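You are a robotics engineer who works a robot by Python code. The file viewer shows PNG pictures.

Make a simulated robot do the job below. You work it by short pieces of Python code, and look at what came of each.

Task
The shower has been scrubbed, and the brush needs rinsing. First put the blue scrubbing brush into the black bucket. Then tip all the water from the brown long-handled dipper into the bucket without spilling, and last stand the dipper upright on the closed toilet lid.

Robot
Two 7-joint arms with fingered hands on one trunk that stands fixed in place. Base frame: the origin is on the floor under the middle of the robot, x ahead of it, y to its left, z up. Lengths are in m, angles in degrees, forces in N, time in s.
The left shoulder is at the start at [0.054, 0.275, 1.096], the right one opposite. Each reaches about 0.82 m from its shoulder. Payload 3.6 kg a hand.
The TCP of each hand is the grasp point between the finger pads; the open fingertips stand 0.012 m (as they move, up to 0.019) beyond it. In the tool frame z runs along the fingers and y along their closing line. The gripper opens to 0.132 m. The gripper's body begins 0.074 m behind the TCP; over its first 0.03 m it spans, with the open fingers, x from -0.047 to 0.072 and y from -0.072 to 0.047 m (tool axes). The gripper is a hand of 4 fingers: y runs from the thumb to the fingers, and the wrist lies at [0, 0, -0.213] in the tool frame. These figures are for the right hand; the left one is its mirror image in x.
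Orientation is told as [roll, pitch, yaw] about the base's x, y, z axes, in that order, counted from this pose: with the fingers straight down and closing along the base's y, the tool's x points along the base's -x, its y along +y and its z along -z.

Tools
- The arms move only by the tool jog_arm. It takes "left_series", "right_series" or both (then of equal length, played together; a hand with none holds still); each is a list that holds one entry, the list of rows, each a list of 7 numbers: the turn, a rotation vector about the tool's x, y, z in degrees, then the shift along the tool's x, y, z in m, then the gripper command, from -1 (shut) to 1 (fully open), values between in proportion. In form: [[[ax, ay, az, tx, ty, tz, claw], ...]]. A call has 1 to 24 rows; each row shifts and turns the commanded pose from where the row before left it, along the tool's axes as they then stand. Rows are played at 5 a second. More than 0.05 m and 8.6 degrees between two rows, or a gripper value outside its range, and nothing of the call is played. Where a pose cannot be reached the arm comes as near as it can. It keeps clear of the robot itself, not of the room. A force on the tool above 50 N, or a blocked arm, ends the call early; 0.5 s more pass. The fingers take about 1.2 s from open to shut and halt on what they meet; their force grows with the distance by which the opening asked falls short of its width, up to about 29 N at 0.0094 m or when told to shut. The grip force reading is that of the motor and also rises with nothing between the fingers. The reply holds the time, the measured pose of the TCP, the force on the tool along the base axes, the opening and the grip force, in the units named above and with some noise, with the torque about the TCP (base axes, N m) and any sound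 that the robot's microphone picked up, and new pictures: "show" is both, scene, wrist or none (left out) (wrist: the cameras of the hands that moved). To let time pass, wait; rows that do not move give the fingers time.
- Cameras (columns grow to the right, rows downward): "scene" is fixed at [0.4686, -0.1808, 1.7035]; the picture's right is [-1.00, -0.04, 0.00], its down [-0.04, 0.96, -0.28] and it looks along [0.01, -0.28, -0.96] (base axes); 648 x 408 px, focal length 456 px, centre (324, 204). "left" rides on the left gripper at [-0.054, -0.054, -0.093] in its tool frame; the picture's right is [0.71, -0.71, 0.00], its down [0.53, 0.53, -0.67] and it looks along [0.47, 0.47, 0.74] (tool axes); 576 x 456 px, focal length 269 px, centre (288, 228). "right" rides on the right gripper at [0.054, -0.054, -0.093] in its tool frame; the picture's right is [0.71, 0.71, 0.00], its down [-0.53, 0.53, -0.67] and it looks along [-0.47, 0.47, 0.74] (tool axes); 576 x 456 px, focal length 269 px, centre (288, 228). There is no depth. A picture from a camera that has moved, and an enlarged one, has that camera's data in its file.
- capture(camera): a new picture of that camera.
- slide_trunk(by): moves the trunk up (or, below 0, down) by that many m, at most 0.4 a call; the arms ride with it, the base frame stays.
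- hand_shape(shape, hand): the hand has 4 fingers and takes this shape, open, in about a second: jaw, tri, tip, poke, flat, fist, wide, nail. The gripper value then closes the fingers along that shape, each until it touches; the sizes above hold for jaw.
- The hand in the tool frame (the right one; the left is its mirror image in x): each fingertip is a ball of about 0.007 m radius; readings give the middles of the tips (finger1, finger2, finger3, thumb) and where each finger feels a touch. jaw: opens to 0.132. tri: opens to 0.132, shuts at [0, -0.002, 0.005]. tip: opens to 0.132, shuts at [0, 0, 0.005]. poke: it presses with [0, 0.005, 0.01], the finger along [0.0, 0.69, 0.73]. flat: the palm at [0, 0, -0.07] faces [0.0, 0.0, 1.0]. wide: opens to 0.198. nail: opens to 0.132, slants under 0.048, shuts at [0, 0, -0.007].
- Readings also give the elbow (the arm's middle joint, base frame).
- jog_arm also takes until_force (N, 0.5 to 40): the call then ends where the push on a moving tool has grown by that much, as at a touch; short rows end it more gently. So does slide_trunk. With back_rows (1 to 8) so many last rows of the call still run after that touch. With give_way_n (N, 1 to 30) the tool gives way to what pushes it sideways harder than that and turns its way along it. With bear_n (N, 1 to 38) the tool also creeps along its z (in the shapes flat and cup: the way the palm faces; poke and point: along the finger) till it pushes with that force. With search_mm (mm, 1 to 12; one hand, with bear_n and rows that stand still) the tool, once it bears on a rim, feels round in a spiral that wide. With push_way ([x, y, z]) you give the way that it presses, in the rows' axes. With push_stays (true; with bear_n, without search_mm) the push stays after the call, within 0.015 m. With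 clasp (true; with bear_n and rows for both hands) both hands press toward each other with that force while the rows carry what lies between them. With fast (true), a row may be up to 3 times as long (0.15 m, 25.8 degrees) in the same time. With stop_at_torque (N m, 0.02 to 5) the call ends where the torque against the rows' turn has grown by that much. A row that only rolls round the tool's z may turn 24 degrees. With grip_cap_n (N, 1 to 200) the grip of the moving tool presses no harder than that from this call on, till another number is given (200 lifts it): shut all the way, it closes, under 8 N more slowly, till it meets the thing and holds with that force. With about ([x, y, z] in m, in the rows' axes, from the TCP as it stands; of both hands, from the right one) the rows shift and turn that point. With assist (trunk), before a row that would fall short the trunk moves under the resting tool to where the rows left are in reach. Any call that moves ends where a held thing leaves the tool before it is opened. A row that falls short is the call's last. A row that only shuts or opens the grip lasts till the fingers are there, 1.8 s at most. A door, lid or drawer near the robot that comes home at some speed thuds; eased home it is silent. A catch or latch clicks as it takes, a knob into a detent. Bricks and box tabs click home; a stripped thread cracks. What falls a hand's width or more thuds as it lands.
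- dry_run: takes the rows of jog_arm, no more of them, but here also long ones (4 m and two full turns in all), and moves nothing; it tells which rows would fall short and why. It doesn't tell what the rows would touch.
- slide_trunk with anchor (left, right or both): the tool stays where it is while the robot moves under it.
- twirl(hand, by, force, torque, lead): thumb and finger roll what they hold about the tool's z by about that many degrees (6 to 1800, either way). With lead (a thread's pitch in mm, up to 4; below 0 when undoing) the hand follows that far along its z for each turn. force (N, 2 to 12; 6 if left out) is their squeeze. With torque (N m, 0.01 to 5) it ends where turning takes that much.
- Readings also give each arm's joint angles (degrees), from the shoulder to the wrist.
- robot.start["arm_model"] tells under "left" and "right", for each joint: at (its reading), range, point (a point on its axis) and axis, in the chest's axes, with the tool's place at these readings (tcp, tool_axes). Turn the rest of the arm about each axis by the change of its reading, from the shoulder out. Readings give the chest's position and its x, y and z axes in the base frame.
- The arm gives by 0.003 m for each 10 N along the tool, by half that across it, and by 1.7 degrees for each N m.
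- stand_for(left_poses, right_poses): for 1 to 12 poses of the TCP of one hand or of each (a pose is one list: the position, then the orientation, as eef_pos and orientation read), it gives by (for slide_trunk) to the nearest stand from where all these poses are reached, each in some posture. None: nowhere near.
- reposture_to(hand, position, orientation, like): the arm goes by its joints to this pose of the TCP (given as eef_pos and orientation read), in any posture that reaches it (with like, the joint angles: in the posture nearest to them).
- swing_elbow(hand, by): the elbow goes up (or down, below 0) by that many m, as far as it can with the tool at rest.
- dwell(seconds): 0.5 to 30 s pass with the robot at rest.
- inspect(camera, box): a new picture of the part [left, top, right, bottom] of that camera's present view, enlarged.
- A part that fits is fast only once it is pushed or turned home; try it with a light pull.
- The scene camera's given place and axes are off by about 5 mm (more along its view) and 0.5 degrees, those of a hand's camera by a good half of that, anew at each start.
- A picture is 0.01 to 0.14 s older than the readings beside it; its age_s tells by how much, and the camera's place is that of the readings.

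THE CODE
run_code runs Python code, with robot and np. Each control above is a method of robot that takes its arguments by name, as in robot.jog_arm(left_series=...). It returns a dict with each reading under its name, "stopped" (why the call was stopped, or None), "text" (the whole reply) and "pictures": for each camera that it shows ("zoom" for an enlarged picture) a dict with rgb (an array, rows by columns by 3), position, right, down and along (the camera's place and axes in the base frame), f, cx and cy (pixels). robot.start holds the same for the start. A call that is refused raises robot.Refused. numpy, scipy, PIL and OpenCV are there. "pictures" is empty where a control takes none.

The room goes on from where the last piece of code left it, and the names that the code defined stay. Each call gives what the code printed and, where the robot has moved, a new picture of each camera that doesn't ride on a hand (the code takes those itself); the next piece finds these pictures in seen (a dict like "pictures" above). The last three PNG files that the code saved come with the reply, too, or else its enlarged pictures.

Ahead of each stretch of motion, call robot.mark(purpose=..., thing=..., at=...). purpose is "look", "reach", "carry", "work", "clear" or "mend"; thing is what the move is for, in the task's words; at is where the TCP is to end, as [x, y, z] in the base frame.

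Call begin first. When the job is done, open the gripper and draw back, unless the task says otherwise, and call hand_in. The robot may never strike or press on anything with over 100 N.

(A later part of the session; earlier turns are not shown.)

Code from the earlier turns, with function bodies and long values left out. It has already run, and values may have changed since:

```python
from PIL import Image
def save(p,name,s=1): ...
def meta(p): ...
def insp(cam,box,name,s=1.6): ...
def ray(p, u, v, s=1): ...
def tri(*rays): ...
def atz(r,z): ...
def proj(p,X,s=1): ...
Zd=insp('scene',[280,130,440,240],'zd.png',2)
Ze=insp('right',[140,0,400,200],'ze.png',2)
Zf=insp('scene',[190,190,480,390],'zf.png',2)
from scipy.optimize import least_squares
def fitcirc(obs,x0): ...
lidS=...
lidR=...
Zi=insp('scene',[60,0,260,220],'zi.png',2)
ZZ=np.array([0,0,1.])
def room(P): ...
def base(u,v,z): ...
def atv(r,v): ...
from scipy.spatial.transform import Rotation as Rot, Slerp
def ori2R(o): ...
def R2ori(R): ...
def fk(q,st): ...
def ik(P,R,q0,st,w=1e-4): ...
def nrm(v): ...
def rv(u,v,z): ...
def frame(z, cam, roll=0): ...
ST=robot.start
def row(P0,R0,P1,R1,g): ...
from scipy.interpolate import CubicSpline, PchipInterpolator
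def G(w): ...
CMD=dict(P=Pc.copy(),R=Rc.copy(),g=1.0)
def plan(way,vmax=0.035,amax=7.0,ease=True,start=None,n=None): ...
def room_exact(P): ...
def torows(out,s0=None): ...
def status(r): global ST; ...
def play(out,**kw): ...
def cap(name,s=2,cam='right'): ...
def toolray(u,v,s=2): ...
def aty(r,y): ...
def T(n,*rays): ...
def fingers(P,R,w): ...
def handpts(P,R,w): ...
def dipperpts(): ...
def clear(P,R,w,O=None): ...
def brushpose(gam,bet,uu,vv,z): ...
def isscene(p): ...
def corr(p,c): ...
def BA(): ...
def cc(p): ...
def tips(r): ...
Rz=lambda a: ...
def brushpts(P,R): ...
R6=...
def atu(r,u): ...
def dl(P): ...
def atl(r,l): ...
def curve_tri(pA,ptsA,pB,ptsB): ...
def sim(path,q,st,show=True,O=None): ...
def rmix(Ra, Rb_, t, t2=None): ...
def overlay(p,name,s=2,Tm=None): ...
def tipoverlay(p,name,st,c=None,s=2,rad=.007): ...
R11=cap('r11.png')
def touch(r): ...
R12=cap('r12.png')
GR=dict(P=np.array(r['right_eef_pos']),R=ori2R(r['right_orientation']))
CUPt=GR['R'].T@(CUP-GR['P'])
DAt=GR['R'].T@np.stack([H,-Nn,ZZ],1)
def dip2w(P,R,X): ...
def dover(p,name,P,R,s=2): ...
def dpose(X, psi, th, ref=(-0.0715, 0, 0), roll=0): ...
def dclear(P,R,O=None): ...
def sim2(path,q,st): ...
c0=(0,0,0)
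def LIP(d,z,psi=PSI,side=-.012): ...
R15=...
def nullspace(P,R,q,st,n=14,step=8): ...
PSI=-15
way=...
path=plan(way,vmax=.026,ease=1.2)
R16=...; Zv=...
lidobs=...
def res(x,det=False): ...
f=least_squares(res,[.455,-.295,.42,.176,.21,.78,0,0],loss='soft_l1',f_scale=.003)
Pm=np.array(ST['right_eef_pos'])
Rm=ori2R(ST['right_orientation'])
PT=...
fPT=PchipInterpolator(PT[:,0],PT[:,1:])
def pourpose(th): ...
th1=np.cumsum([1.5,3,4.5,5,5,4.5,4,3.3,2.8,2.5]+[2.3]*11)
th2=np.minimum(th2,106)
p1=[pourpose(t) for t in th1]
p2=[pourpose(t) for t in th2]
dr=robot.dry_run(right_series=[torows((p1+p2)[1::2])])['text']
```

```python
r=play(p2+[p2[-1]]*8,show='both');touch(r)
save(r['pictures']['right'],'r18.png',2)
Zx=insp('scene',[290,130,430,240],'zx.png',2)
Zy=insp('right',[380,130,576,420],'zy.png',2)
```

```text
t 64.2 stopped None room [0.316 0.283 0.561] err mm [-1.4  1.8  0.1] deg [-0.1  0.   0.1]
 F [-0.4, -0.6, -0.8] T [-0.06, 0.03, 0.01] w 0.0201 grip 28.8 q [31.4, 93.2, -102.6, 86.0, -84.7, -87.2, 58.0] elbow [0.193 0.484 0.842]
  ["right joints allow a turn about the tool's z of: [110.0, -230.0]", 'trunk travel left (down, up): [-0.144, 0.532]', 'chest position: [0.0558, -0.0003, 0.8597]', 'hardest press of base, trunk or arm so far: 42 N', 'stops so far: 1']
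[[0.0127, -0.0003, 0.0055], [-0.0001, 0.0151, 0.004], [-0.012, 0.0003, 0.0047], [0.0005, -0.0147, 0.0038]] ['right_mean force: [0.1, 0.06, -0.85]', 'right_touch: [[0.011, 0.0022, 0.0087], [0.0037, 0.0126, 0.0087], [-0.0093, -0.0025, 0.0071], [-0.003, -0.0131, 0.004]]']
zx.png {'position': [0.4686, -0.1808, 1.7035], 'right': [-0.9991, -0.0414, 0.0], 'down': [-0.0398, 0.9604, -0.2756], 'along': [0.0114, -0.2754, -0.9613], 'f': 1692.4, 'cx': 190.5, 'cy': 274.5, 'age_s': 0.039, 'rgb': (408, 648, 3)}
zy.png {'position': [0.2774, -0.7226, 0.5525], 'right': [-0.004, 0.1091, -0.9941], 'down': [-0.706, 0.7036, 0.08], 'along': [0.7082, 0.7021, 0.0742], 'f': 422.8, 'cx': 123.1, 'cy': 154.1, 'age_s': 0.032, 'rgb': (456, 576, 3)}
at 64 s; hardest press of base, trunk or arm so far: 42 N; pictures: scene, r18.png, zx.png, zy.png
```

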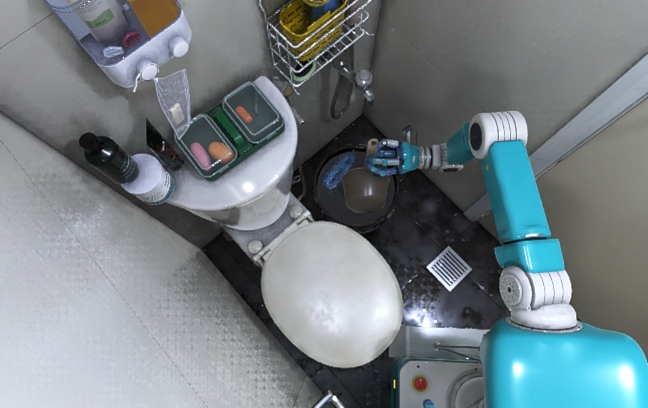

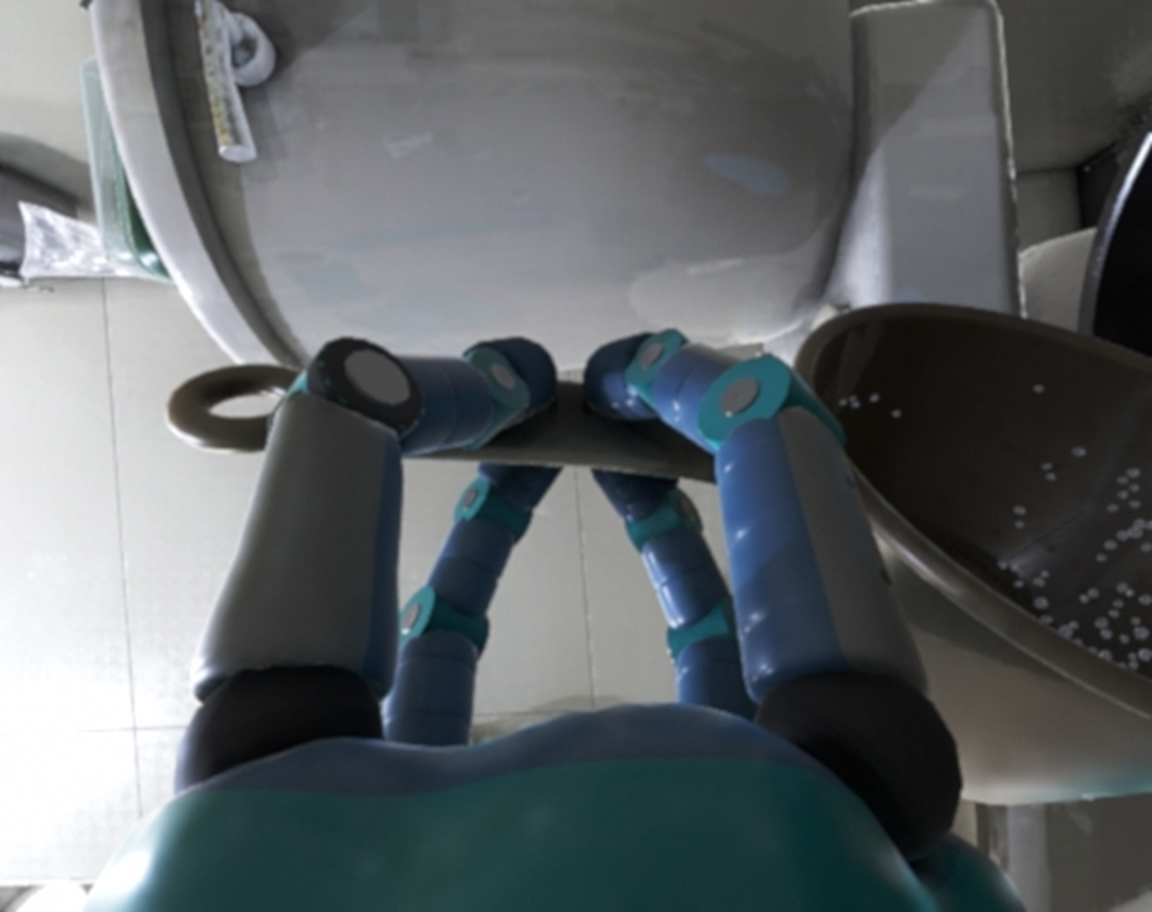

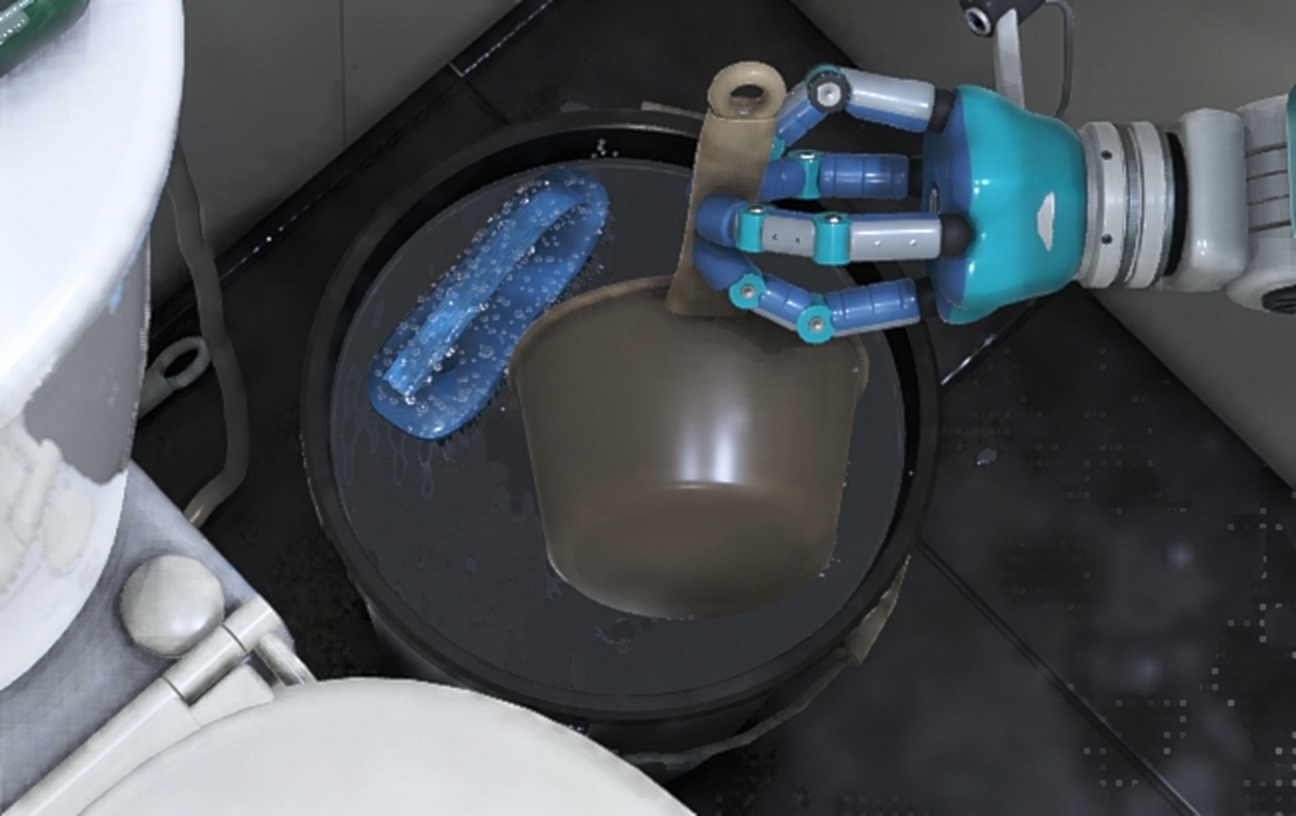

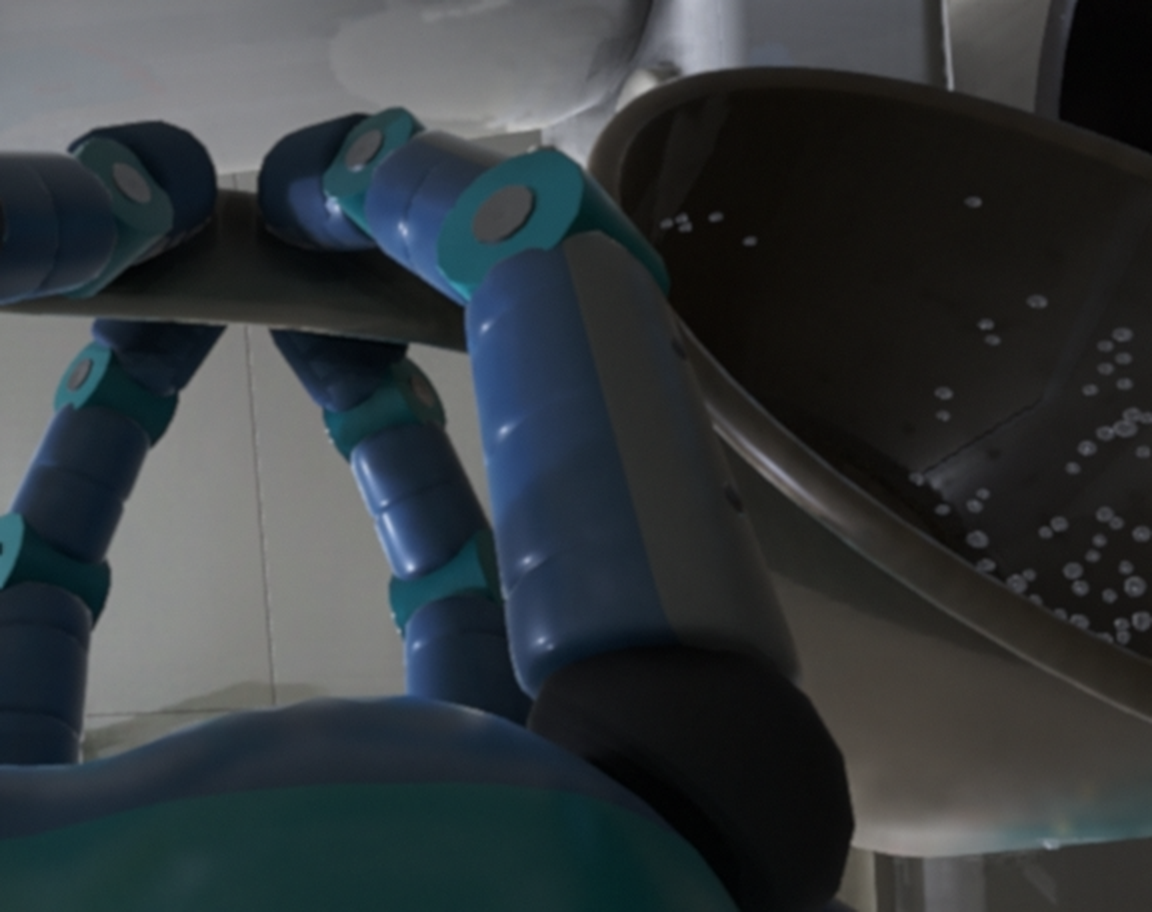

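```python
PS2=-17
LC=base(.625,.458,.435+.087)
way=[(*dpose(base(.338,.305,.475),-27,70,c0),-1),(*dpose(base(.375,.325,.535),-23,35,c0),-1),(*dpose(base(.48,.385,.585),-20,10,c0),-1),(*dpose(LC+ZZ*.04,PS2,3,c0),-1)]
path=plan(way,vmax=.035,amax=6.6,ease=.8);print(len(path))
sim2(path[1::2],np.array(ST['right_joint angles']),ST)
dr=robot.dry_run(right_series=[torows(path)])['text'];print(dr)
if dr.startswith('every row') and len(path)<=24:
    robot.mark(purpose='carry',thing='brown long-handled dipper onto the closed toilet lid',at=[float(x) for x in dpose(LC,PS2,3,c0)[0]])
    r=play(path);touch(r);R19=cap('r19.png')
    Zz=insp('scene',[250,210,420,370],'zz.png',2)
```

```text
25
[0.321 0.289 0.565] cup [0.338 0.301 0.447] [  32   94 -103   88  -85  -87   51] el [0.187 0.484 0.848] wr [0.163 0.431 0.564] e 0.0 cupenv 0.045 handenv 0.095 low 0.377
[0.329 0.3   0.571] cup [0.336 0.301 0.451] [  32   95 -103   91  -86  -88   43] el [0.186 0.485 0.854] wr [0.168 0.439 0.569] e 0.0 cupenv 0.047 handenv 0.102 low 0.38
[0.339 0.315 0.577] cup [0.336 0.302 0.458] [  32   97 -103   96  -88  -88   31] el [0.184 0.486 0.863] wr [0.175 0.45  0.576] e 0.0 cupenv 0.048 handenv 0.115 low 0.387
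[0.355 0.334 0.585] cup [0.337 0.304 0.47 ] [  33   99 -103  101  -89  -87   17] el [0.183 0.487 0.872] wr [0.187 0.465 0.584] e 0.0 cupenv 0.048 handenv 0.135 low 0.395
[0.375 0.358 0.592] cup [0.343 0.307 0.488] [  33  100 -103  107  -91  -86   -1] el [0.182 0.489 0.88 ] wr [0.203 0.484 0.591] e 0.0 cupenv 0.048 handenv 0.146 low 0.402
[0.4   0.385 0.599] cup [0.356 0.313 0.514] [  34  101 -103  114  -92  -85  -22] el [0.182 0.489 0.884] wr [0.225 0.506 0.598] e 0.0 cupenv 0.046 handenv 0.137 low 0.419
[0.438 0.42  0.603] cup [0.385 0.331 0.542] [  35   99 -102  122  -91  -83  -46] el [0.185 0.486 0.878] wr [0.259 0.536 0.602] e 0.0 cupenv 0.042 handenv 0.126 low 0.443
[0.501 0.466 0.604] cup [0.445 0.365 0.57 ] [  37   93 -101  131  -87  -80  -74] el [0.198 0.476 0.847] wr [0.319 0.576 0.603] e 0.0 cupenv 0.042 handenv 0.121 low 0.472
[0.558 0.502 0.603] cup [0.502 0.397 0.586] [ 40  84 -99 135 -81 -79 -96] el [0.222 0.466 0.805] wr [0.373 0.608 0.603] e 0.0 cupenv 0.058 handenv 0.12 low 0.493
[0.602 0.528 0.594] cup [0.548 0.422 0.582] [  43   75  -98  135  -76  -79 -107] el [0.253 0.462 0.762] wr [0.416 0.631 0.594] e 0.0 cupenv 0.055 handenv 0.111 low 0.49
[0.637 0.547 0.582] cup [0.584 0.439 0.574] [  44   67  -97  132  -72  -80 -114] el [0.282 0.463 0.73 ] wr [0.449 0.647 0.582] e 0.0 cupenv 0.048 handenv 0.099 low 0.483
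[0.664 0.56  0.571] cup [0.612 0.452 0.566] [  45   61  -96  129  -69  -80 -118] el [0.306 0.468 0.707] wr [0.476 0.659 0.572] e 0.0 cupenv 0.041 handenv 0.089 low 0.476
Traceback (most recent call last):
  File "code46", line 7, in <module>
    dr=robot.dry_run(right_series=[torows(path)])['text'];print(dr)
       ~~~~~~~~~~~~~^^^^^^^^^^^^^^^^^^^^^^^^^^^^^
Refused: the rows must be a list of 1 to 24 entries
at 64 s; hardest press of base, trunk or arm so far: 42 N; pictures: none, as the robot has not moved
```

```python
path=plan(way,vmax=.038,amax=6.6,ease=.6,n=23);print(len(path))
if len(path)<=24:
  dr=robot.dry_run(right_series=[torows(path)])['text'];print(dr)
  if dr.startswith('every row'):
    robot.mark(purpose='carry',thing='brown long-handled dipper onto the closed toilet lid',at=[float(x) for x in dpose(LC,PS2,3,c0)[0]])
    r=play(path);touch(r);R19=cap('r19.png')
    Zz=insp('scene',[250,210,420,370],'zz.png',2)
```

```text
23
every row is in reach
right fingertips at the last pose, as now bent (base frame): [[0.424, -0.191, 0.576], [0.424, -0.195, 0.556], [0.418, -0.177, 0.556], [0.417, -0.173, 0.575]]
t 69.3 stopped None room [0.676 0.567 0.568] err mm [-1.   0.7  1.5] deg [-0.1 -0.1  0.3]
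 F [0.9, 0.2, -0.2] T [0.09, 0.03, 0.03] w 0.0201 grip 28.2 q [44.4, 57.5, -95.0, 126.0, -69.2, -78.9, -119.0] elbow [0.313 0.475 0.701]
  ["right joints allow a turn about the tool's z of: [300.0, -70.0]", 'trunk travel left (down, up): [-0.145, 0.531]', 'chest position: [0.0539, -0.0002, 0.8683]', 'hardest press of base, trunk or arm so far: 42 N', 'stops so far: 1']
[[0.0117, -0.0003, 0.0051], [-0.0001, 0.0151, 0.004], [-0.012, 0.0003, 0.0047], [0.0005, -0.0147, 0.0038]] ['right_touch: [[0.0095, 0.0031, 0.0094], [0.0032, 0.0135, 0.0076], [-0.01, -0.0033, 0.0067], [-0.0023, -0.0133, 0.0037]]']
zz.png {'position': [0.4686, -0.1808, 1.7035], 'right': [-0.9991, -0.0414, 0.0], 'down': [-0.0398, 0.9604, -0.2756], 'along': [0.0114, -0.2754, -0.9613], 'f': 1163.5, 'cx': 295.9, 'cy': -15.3, 'age_s': 0.071, 'rgb': (408, 648, 3)}
at 69 s; hardest press of base, trunk or arm so far: 42 N; pictures: scene, r19.png, zz.png
```

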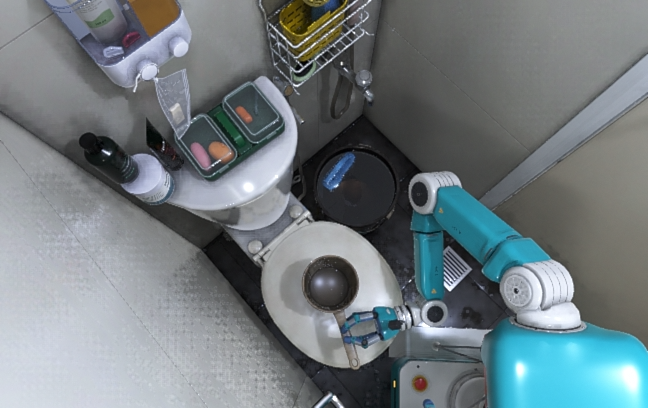

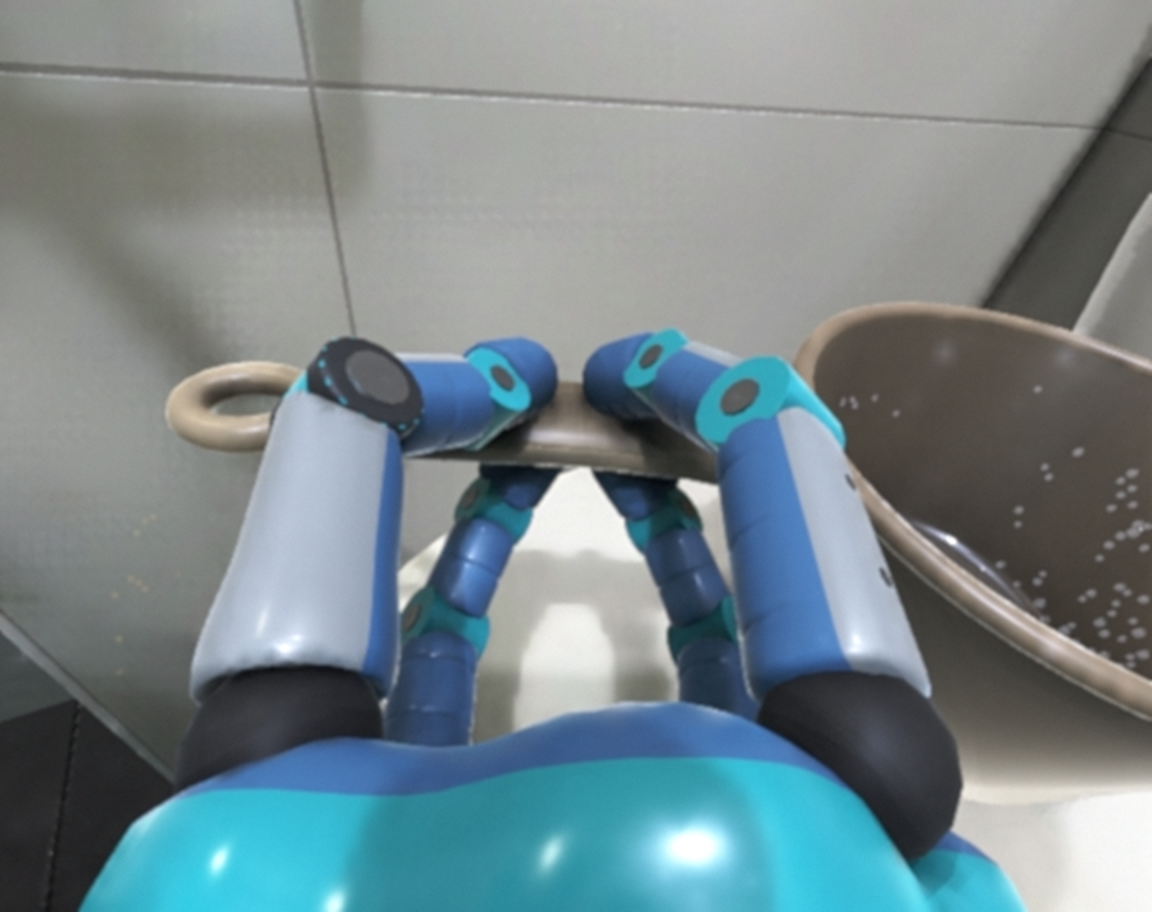

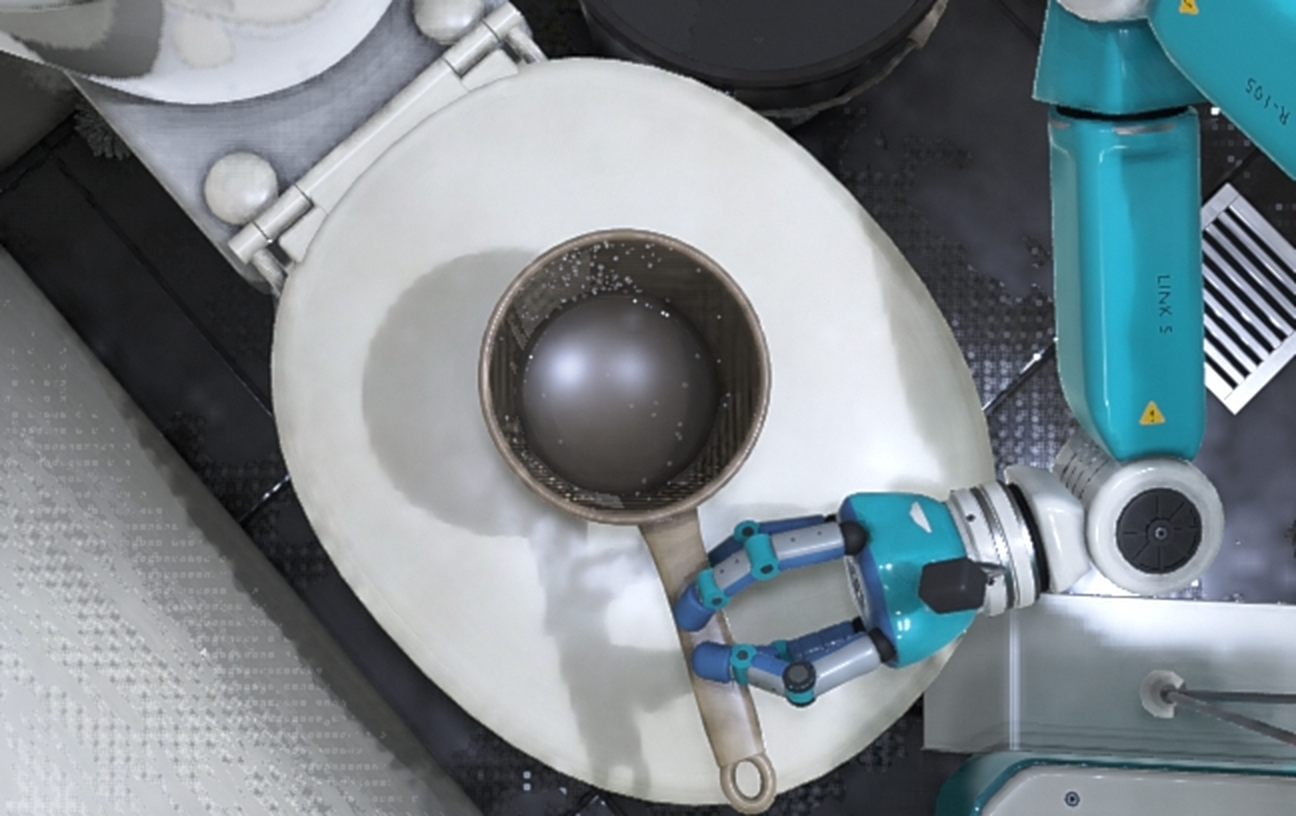

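```python
aa=np.linspace(0,2*np.pi,720)
def fitdip(obs,ringobs,P,R):
    c0_=dip2w(P,R,[0,0,0])[0];D=R@DAt
    def res(x):
        Dn=Rot.from_rotvec(x[3:6]).as_matrix()@D;c=c0_+x[:3]
        circ=c+np.outer(np.cos(aa),Dn[:,0])*.0678+np.outer(np.sin(aa),Dn[:,1])*.0678
        r=[]
        for p,pts,w in obs:
            for u,v in pts:
                o,d=ray(p,u,v,2);r.append(w*(np.linalg.norm(np.cross(circ-o,d),axis=1).min()-.003))
        for p,(u,v),w in ringobs:
            o,d=ray(p,u,v,2);r+=list(w*np.cross(c+Dn@[.1942,0,-.004]-o,d))
        # the handle stays between the fingertips
        hp=R.T@(c+Dn@[.123,0,-.0015]-P);r+=[(DAt[:,2]@hp)*1.0,(hp[2]-.004)*.3]
        return r+list(x[:3]*.02)+list(x[3:]*.002)
    f=least_squares(res,np.zeros(6),diff_step=None,x_scale=[.001]*3+[.01]*3)
    Dn=Rot.from_rotvec(f.x[3:6]).as_matrix()@D
    print('shift',np.round(f.x[:3],4),'up',np.round(Dn[:,2],3),'pitch(handle up)',round(np.degrees(np.arcsin(Dn[2,0])),1),'roll',round(np.degrees(np.arcsin(Dn[2,1])),1),'rms',np.round(np.sqrt(np.mean(np.square(f.fun))),4))
    return c0_+f.x[:3],Dn
fitdip([(cc(R12),[(800,348),(830,331),(880,327),(950,338),(1050,378),(1150,430),(897,585),(950,637),(1050,705),(1150,755)],1)],[(cc(R12),(220,380),1)],GR['P'],GR['R'])
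Pm=np.array(ST['right_eef_pos']);Rm=ori2R(ST['right_orientation'])
o19=(cc(R19),[(800,352),(830,318),(880,303),(950,305),(1050,325),(1150,360),(872,520),(950,600),(1050,668),(1150,720)],1)
fitdip([o19],[(cc(R19),(240,405),1)],Pm,Rm)
cN,DN=fitdip([o19,(cc(Zz),[(478,380),(625,228),(771,375),(625,525),(521,272),(728,272),(521,481),(728,481)],.3)],[(cc(R19),(240,405),1),(cc(Zz),(748,780),.3)],Pm,Rm)
CUPt_old,DAt_old=CUPt,DAt
CUPt=Rm.T@(cN-Pm);DAt=Rm.T@DN
dover(R19,'r19.png',Pm,Rm);dover(Zz,'zz.png',Pm,Rm);print(room(cN))
```

```text
shift [ 0.004   0.001  -0.0025] up [-0.    -0.037  0.999] pitch(handle up) 1.7 roll -1.3 rms 0.0005
shift [-0.002  -0.0017  0.0071] up [-0.08  -0.016  0.997] pitch(handle up) -0.5 roll -4.6 rms 0.0003
shift [ 0.0011 -0.0023  0.005 ] up [-0.096 -0.037  0.995] pitch(handle up) 0.3 roll -5.9 rms 0.0005
[0.624 0.457 0.569]
at 69 s; hardest press of base, trunk or arm so far: 42 N; pictures: r19.png, zz.png
```

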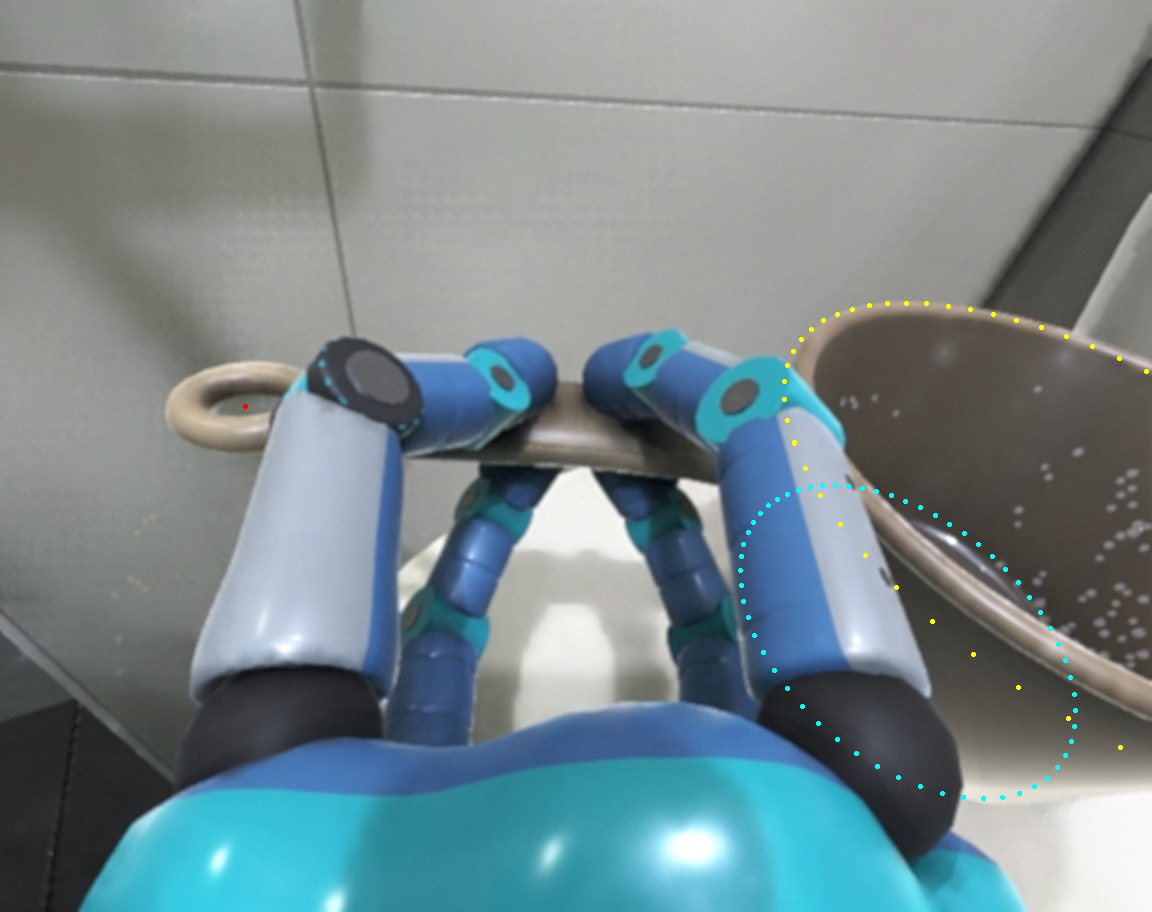

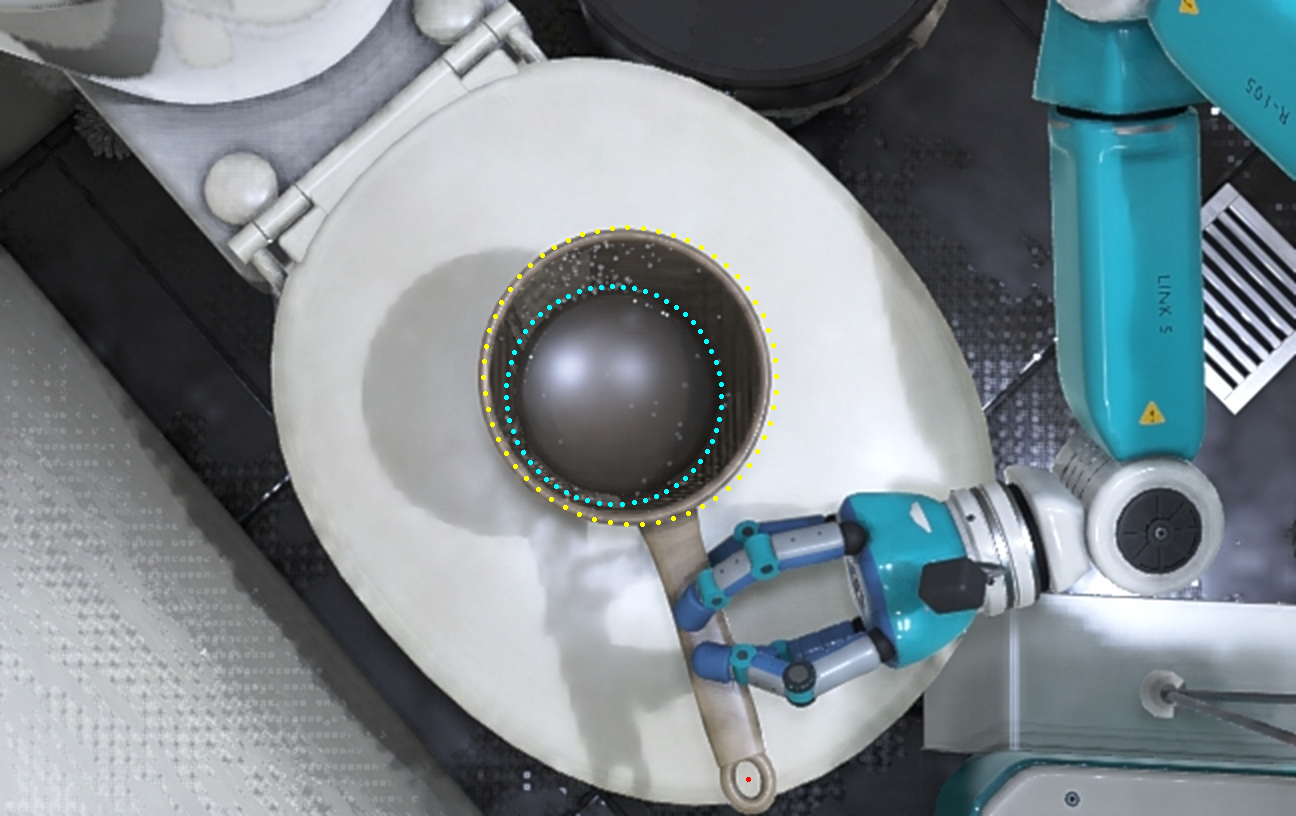

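```python
CUPt,DAt=CUPt_old,DAt_old
steps=np.cumsum([.006,.008,.008,.006,.004]+[.0025]*15)
P0=CMD['P'].copy()
path=[(P0-ZZ*s,CMD['R'],-1.0) for s in steps]
r=play(path,until_force=2.0);touch(r);print('went down',P0[2]-r['right_eef_pos'][2]);R20=cap('r20.png')
```

```text
t 73.3 stopped stopped in row 16 (right hand): the force on the tool changed by as much as was asked; the commanded pose now lies on the row's line, as far along as the tool got room [0.676 0.568 0.51 ] err mm [-1.8  1.3 13.2] deg [-0.2  0.   0.3]
 F [0.2, 0.5, 1.3] T [-0.11, -0.03, 0.03] w 0.0201 grip 28.8 q [41.8, 52.3, -96.3, 114.0, -73.4, -78.3, -112.3] elbow [0.323 0.488 0.675]
  ["right joints allow a turn about the tool's z of: [290.0, -60.0]", 'trunk travel left (down, up): [-0.145, 0.531]', 'chest position: [0.0542, 0.0003, 0.8675]', 'hardest press of base, trunk or arm so far: 42 N', 'stops so far: 1', "stopped in row 16 (right hand): the force on the tool changed by as much as was asked; the commanded pose now lies on the row's line, as far along as the tool got"]
[[0.0117, -0.0003, 0.0051], [-0.0001, 0.0151, 0.004], [-0.012, 0.0003, 0.0047], [0.0003, -0.0137, 0.0038]] ['right_touch: [[0.0104, 0.0024, 0.0095], [0.0022, 0.0138, 0.0079], [-0.0106, -0.0028, 0.0065], [-0.0028, -0.0122, 0.0042]]']
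went down 0.05627405544887587
at 73 s; hardest press of base, trunk or arm so far: 42 N; pictures: scene, r20.png
```

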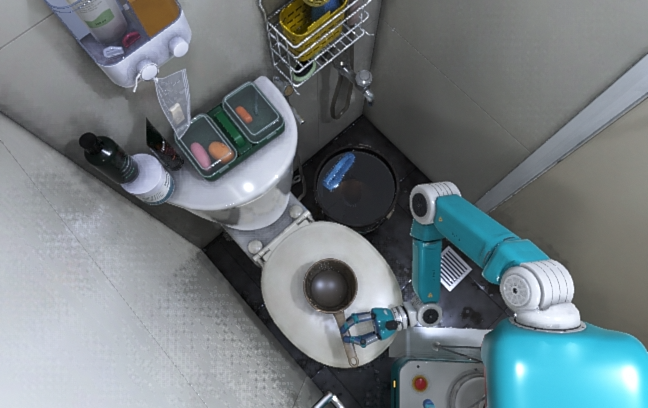

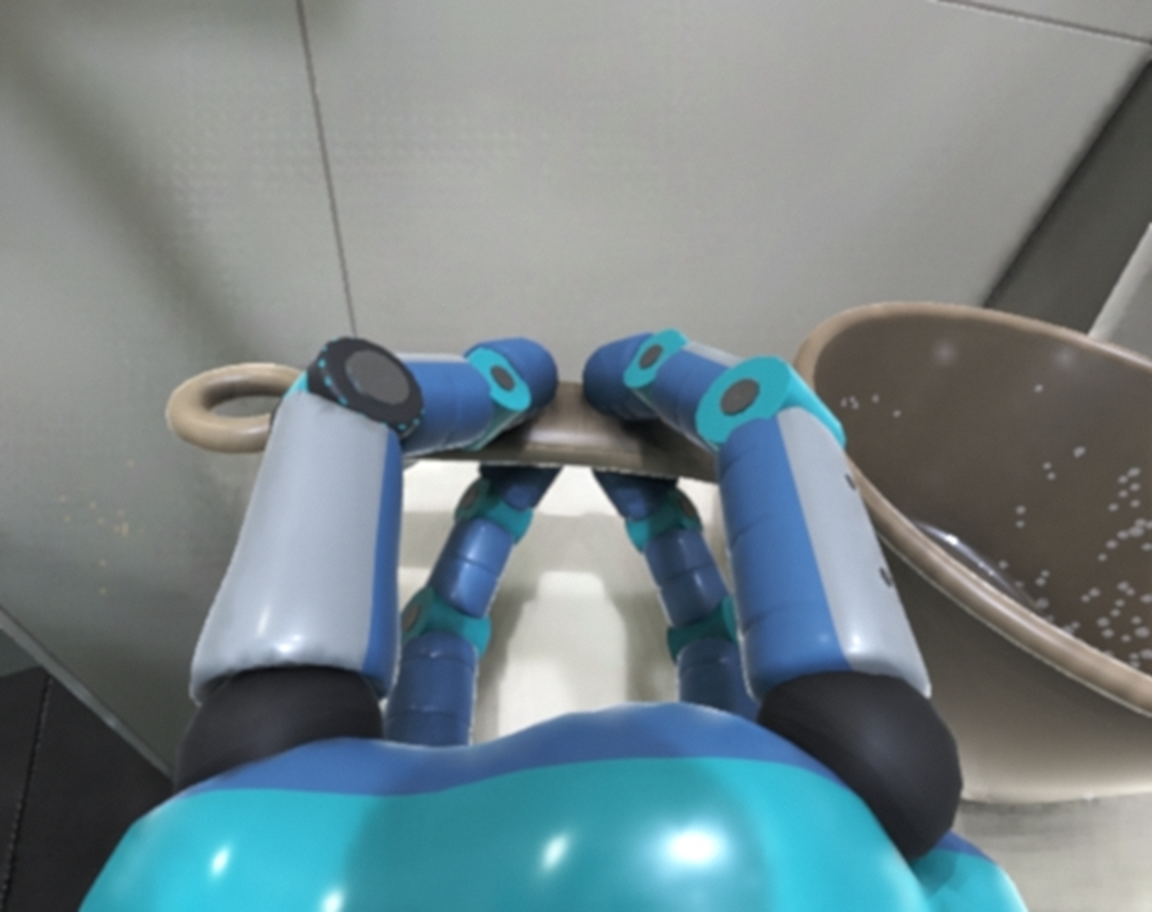

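```python
P0=CMD['P'].copy();Rr=CMD['R'];zt=Rr[:,2]
endP=P0-zt*.125+ZZ*.07
opn=[(P0,Rr,G(.035)),(P0,Rr,G(.055)),(P0,Rr,G(.07)),(P0,Rr,G(.072))]
s0=dict(P=P0,R=Rr,g=G(.072))
ret=plan([(P0-zt*.045,Rr,G(.072)),(P0-zt*.09+ZZ*.025,Rr,G(.09)),(endP,Rr,1.0)],vmax=.018,start=s0)
sim2(ret[1::2],np.array(ST['right_joint angles']),ST)
dr=robot.dry_run(right_series=[torows(opn+ret)])['text'];print(len(opn+ret),dr)
if dr.startswith('every row'):
    robot.mark(purpose='clear',thing='brown long-handled dipper',at=[float(x) for x in endP])
    r=play(opn+ret);R21=cap('r21.png',1.5)
    Z1=insp('scene',[240,130,480,380],'z1.png',2)
```

```text
[0.658 0.578 0.51 ] cup [0.607 0.469 0.506] [  40   53  -98  115  -76  -80 -112] el [0.312 0.495 0.674] wr [0.468 0.675 0.511] e 0.0 cupenv 0.002 handenv 0.028 low 0.417
[0.633 0.591 0.51 ] cup [0.582 0.482 0.507] [  37   55  -99  117  -79  -82 -113] el [0.297 0.499 0.674] wr [0.443 0.688 0.511] e 0.0 cupenv 0.002 handenv 0.029 low 0.417
[0.603 0.606 0.529] cup [0.552 0.497 0.525] [  35   58 -102  123  -83  -85 -115] el [0.276 0.5   0.683] wr [0.414 0.703 0.529] e 0.0 cupenv 0.003 handenv 0.046 low 0.436
[0.582 0.617 0.552] cup [0.531 0.508 0.548] [  33   61 -103  129  -86  -86 -118] el [0.259 0.5   0.694] wr [0.392 0.714 0.552] e 0.0 cupenv 0.024 handenv 0.07 low 0.459
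[0.569 0.623 0.572] cup [0.518 0.515 0.568] [  32   63 -105  133  -88  -87 -121] el [0.248 0.499 0.704] wr [0.38  0.72  0.572] e 0.0 cupenv 0.044 handenv 0.091 low 0.479
15 every row is in reach
right fingertips at the last pose, as now bent (base frame): [[0.304, -0.229, 0.591], [0.305, -0.234, 0.572], [0.299, -0.216, 0.572], [0.298, -0.212, 0.59]]
t 78.4 stopped None room [0.563 0.624 0.581] err mm [-0.4 -2.9  0.8] deg [ 0.  -0.1  0.1]
 F [-0.7, 0.1, 0.2] T [-0.02, 0.0, 0.03] w 0.1317 grip 0.2 q [31.7, 64.7, -105.2, 135.5, -89.2, -87.1, -121.5] elbow [0.244 0.498 0.708]
  ["right joints allow a turn about the tool's z of: [290.0, -50.0]", 'trunk travel left (down, up): [-0.145, 0.531]', 'chest position: [0.0542, 0.0002, 0.8676]', 'hardest press of base, trunk or arm so far: 42 N', 'stops so far: 1']
z1.png {'position': [0.4686, -0.1808, 1.7035], 'right': [-0.9991, -0.0414, 0.0], 'down': [-0.0398, 0.9604, -0.2756], 'along': [0.0114, -0.2754, -0.9613], 'f': 744.6, 'cx': 265.2, 'cy': 120.8, 'age_s': 0.101, 'rgb': (408, 648, 3)}
at 78 s; hardest press of base, trunk or arm so far: 42 N; pictures: scene, r21.png, z1.png
```

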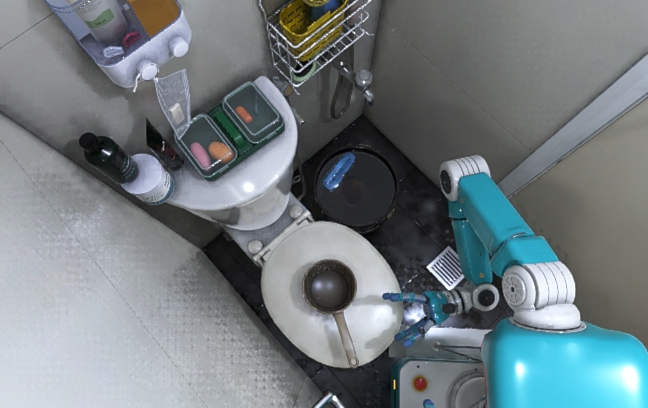

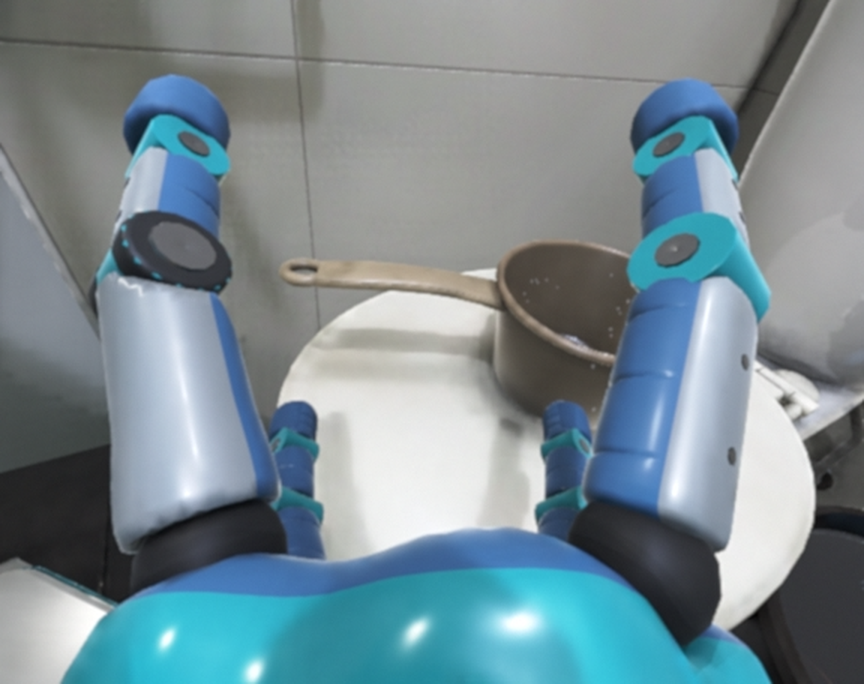

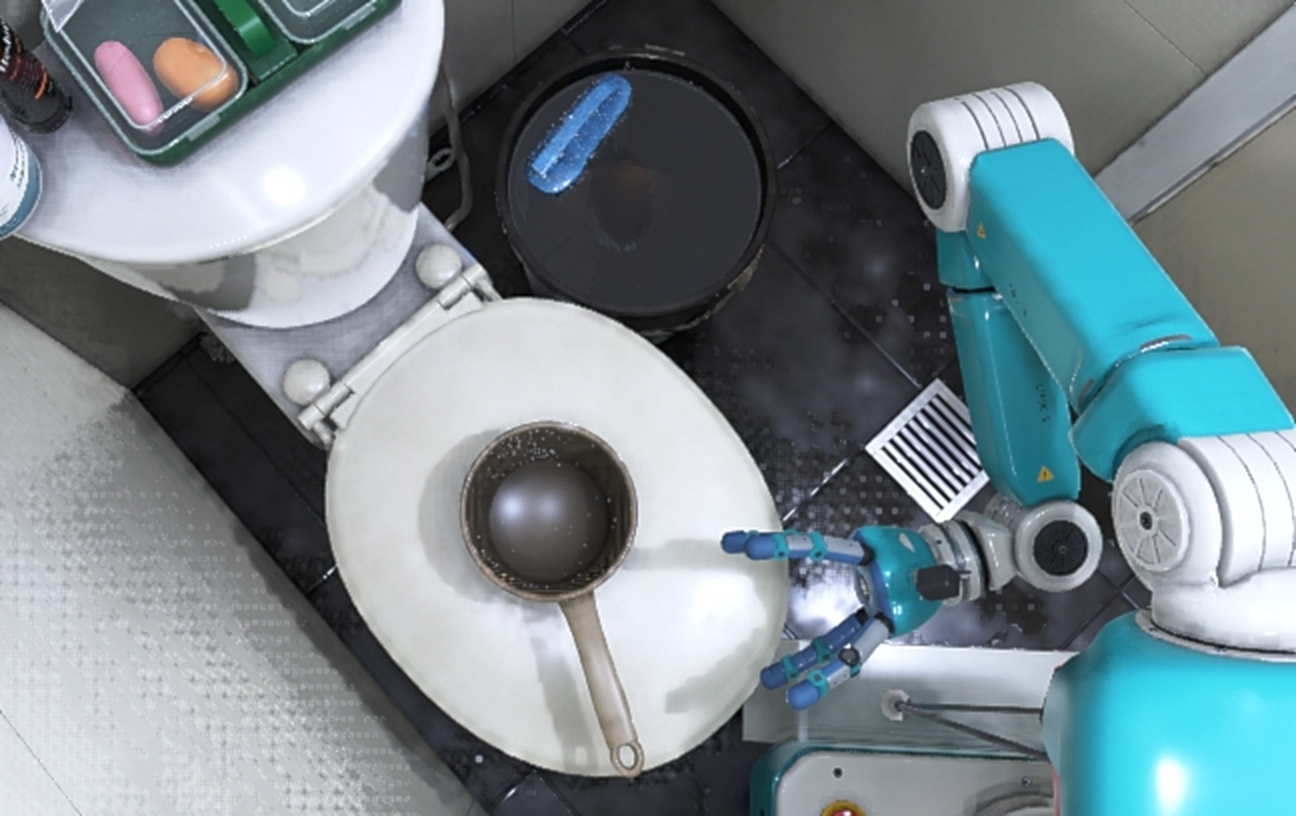

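```python
Zi2=robot.inspect(camera='scene',box=[60,0,260,220])['pictures']['zoom']
Zd2=robot.inspect(camera='scene',box=[280,130,440,240])['pictures']['zoom']
g=lambda a:(255*(a/255.)**.65).astype(np.uint8)
Image.fromarray(np.hstack([Zi['rgb'],Zi2['rgb']]).astype(np.uint8)).save('cmp1.png')
Image.fromarray(g(np.hstack([Zd['rgb'],Zd2['rgb']]))).save('cmp2.png')
Zc2=insp('scene',[285,245,385,375],'cup.png',1.5)
```

```text
cup.png {'position': [0.4686, -0.1808, 1.7035], 'right': [-0.9991, -0.0414, 0.0], 'down': [-0.0398, 0.9604, -0.2756], 'along': [0.0114, -0.2754, -0.9613], 'f': 1432.0, 'cx': 289.5, 'cy': -128.7, 'age_s': 0.101, 'rgb': (408, 648, 3)}
at 78 s; hardest press of base, trunk or arm so far: 42 N; pictures: cmp1.png, cmp2.png, cup.png
```

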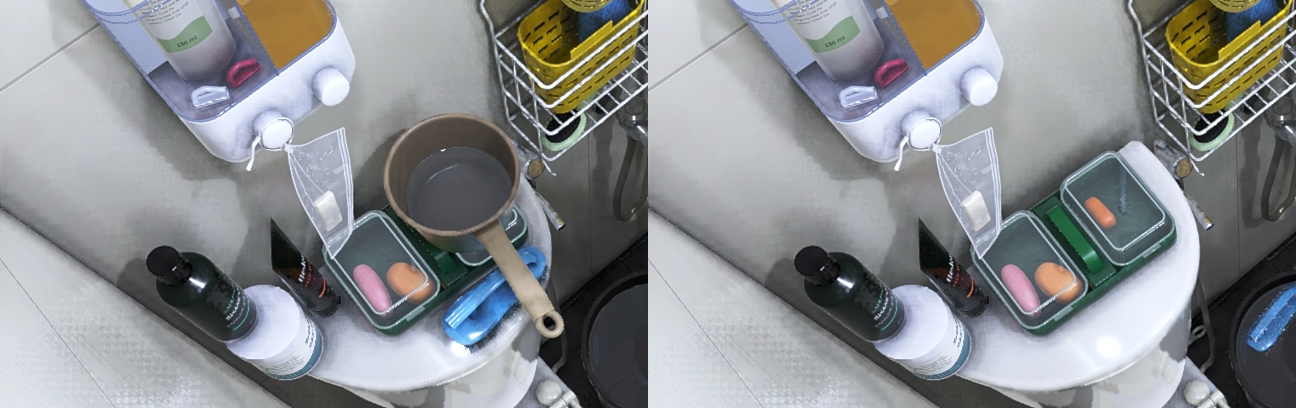

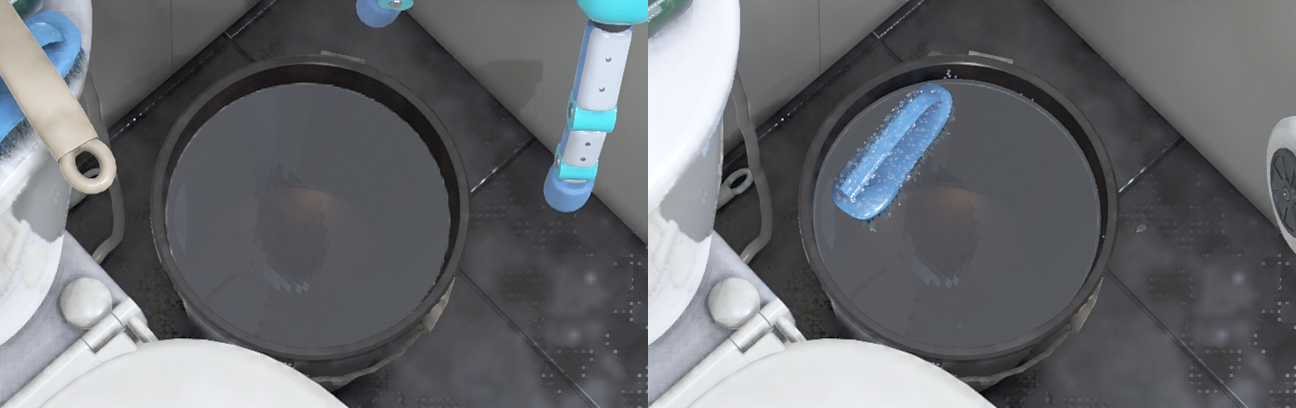

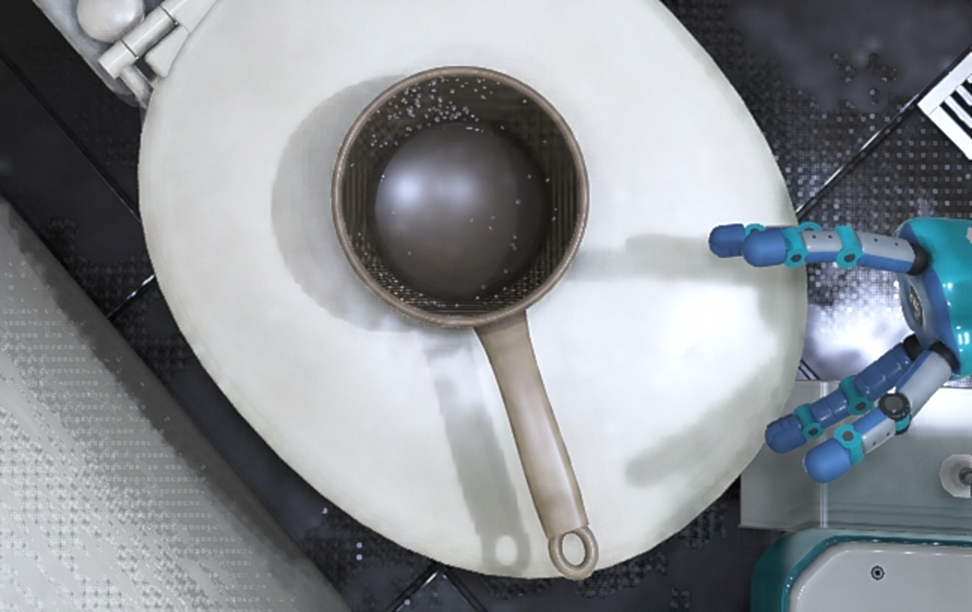

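Request:
hand_in()

```text
Handed in.
```

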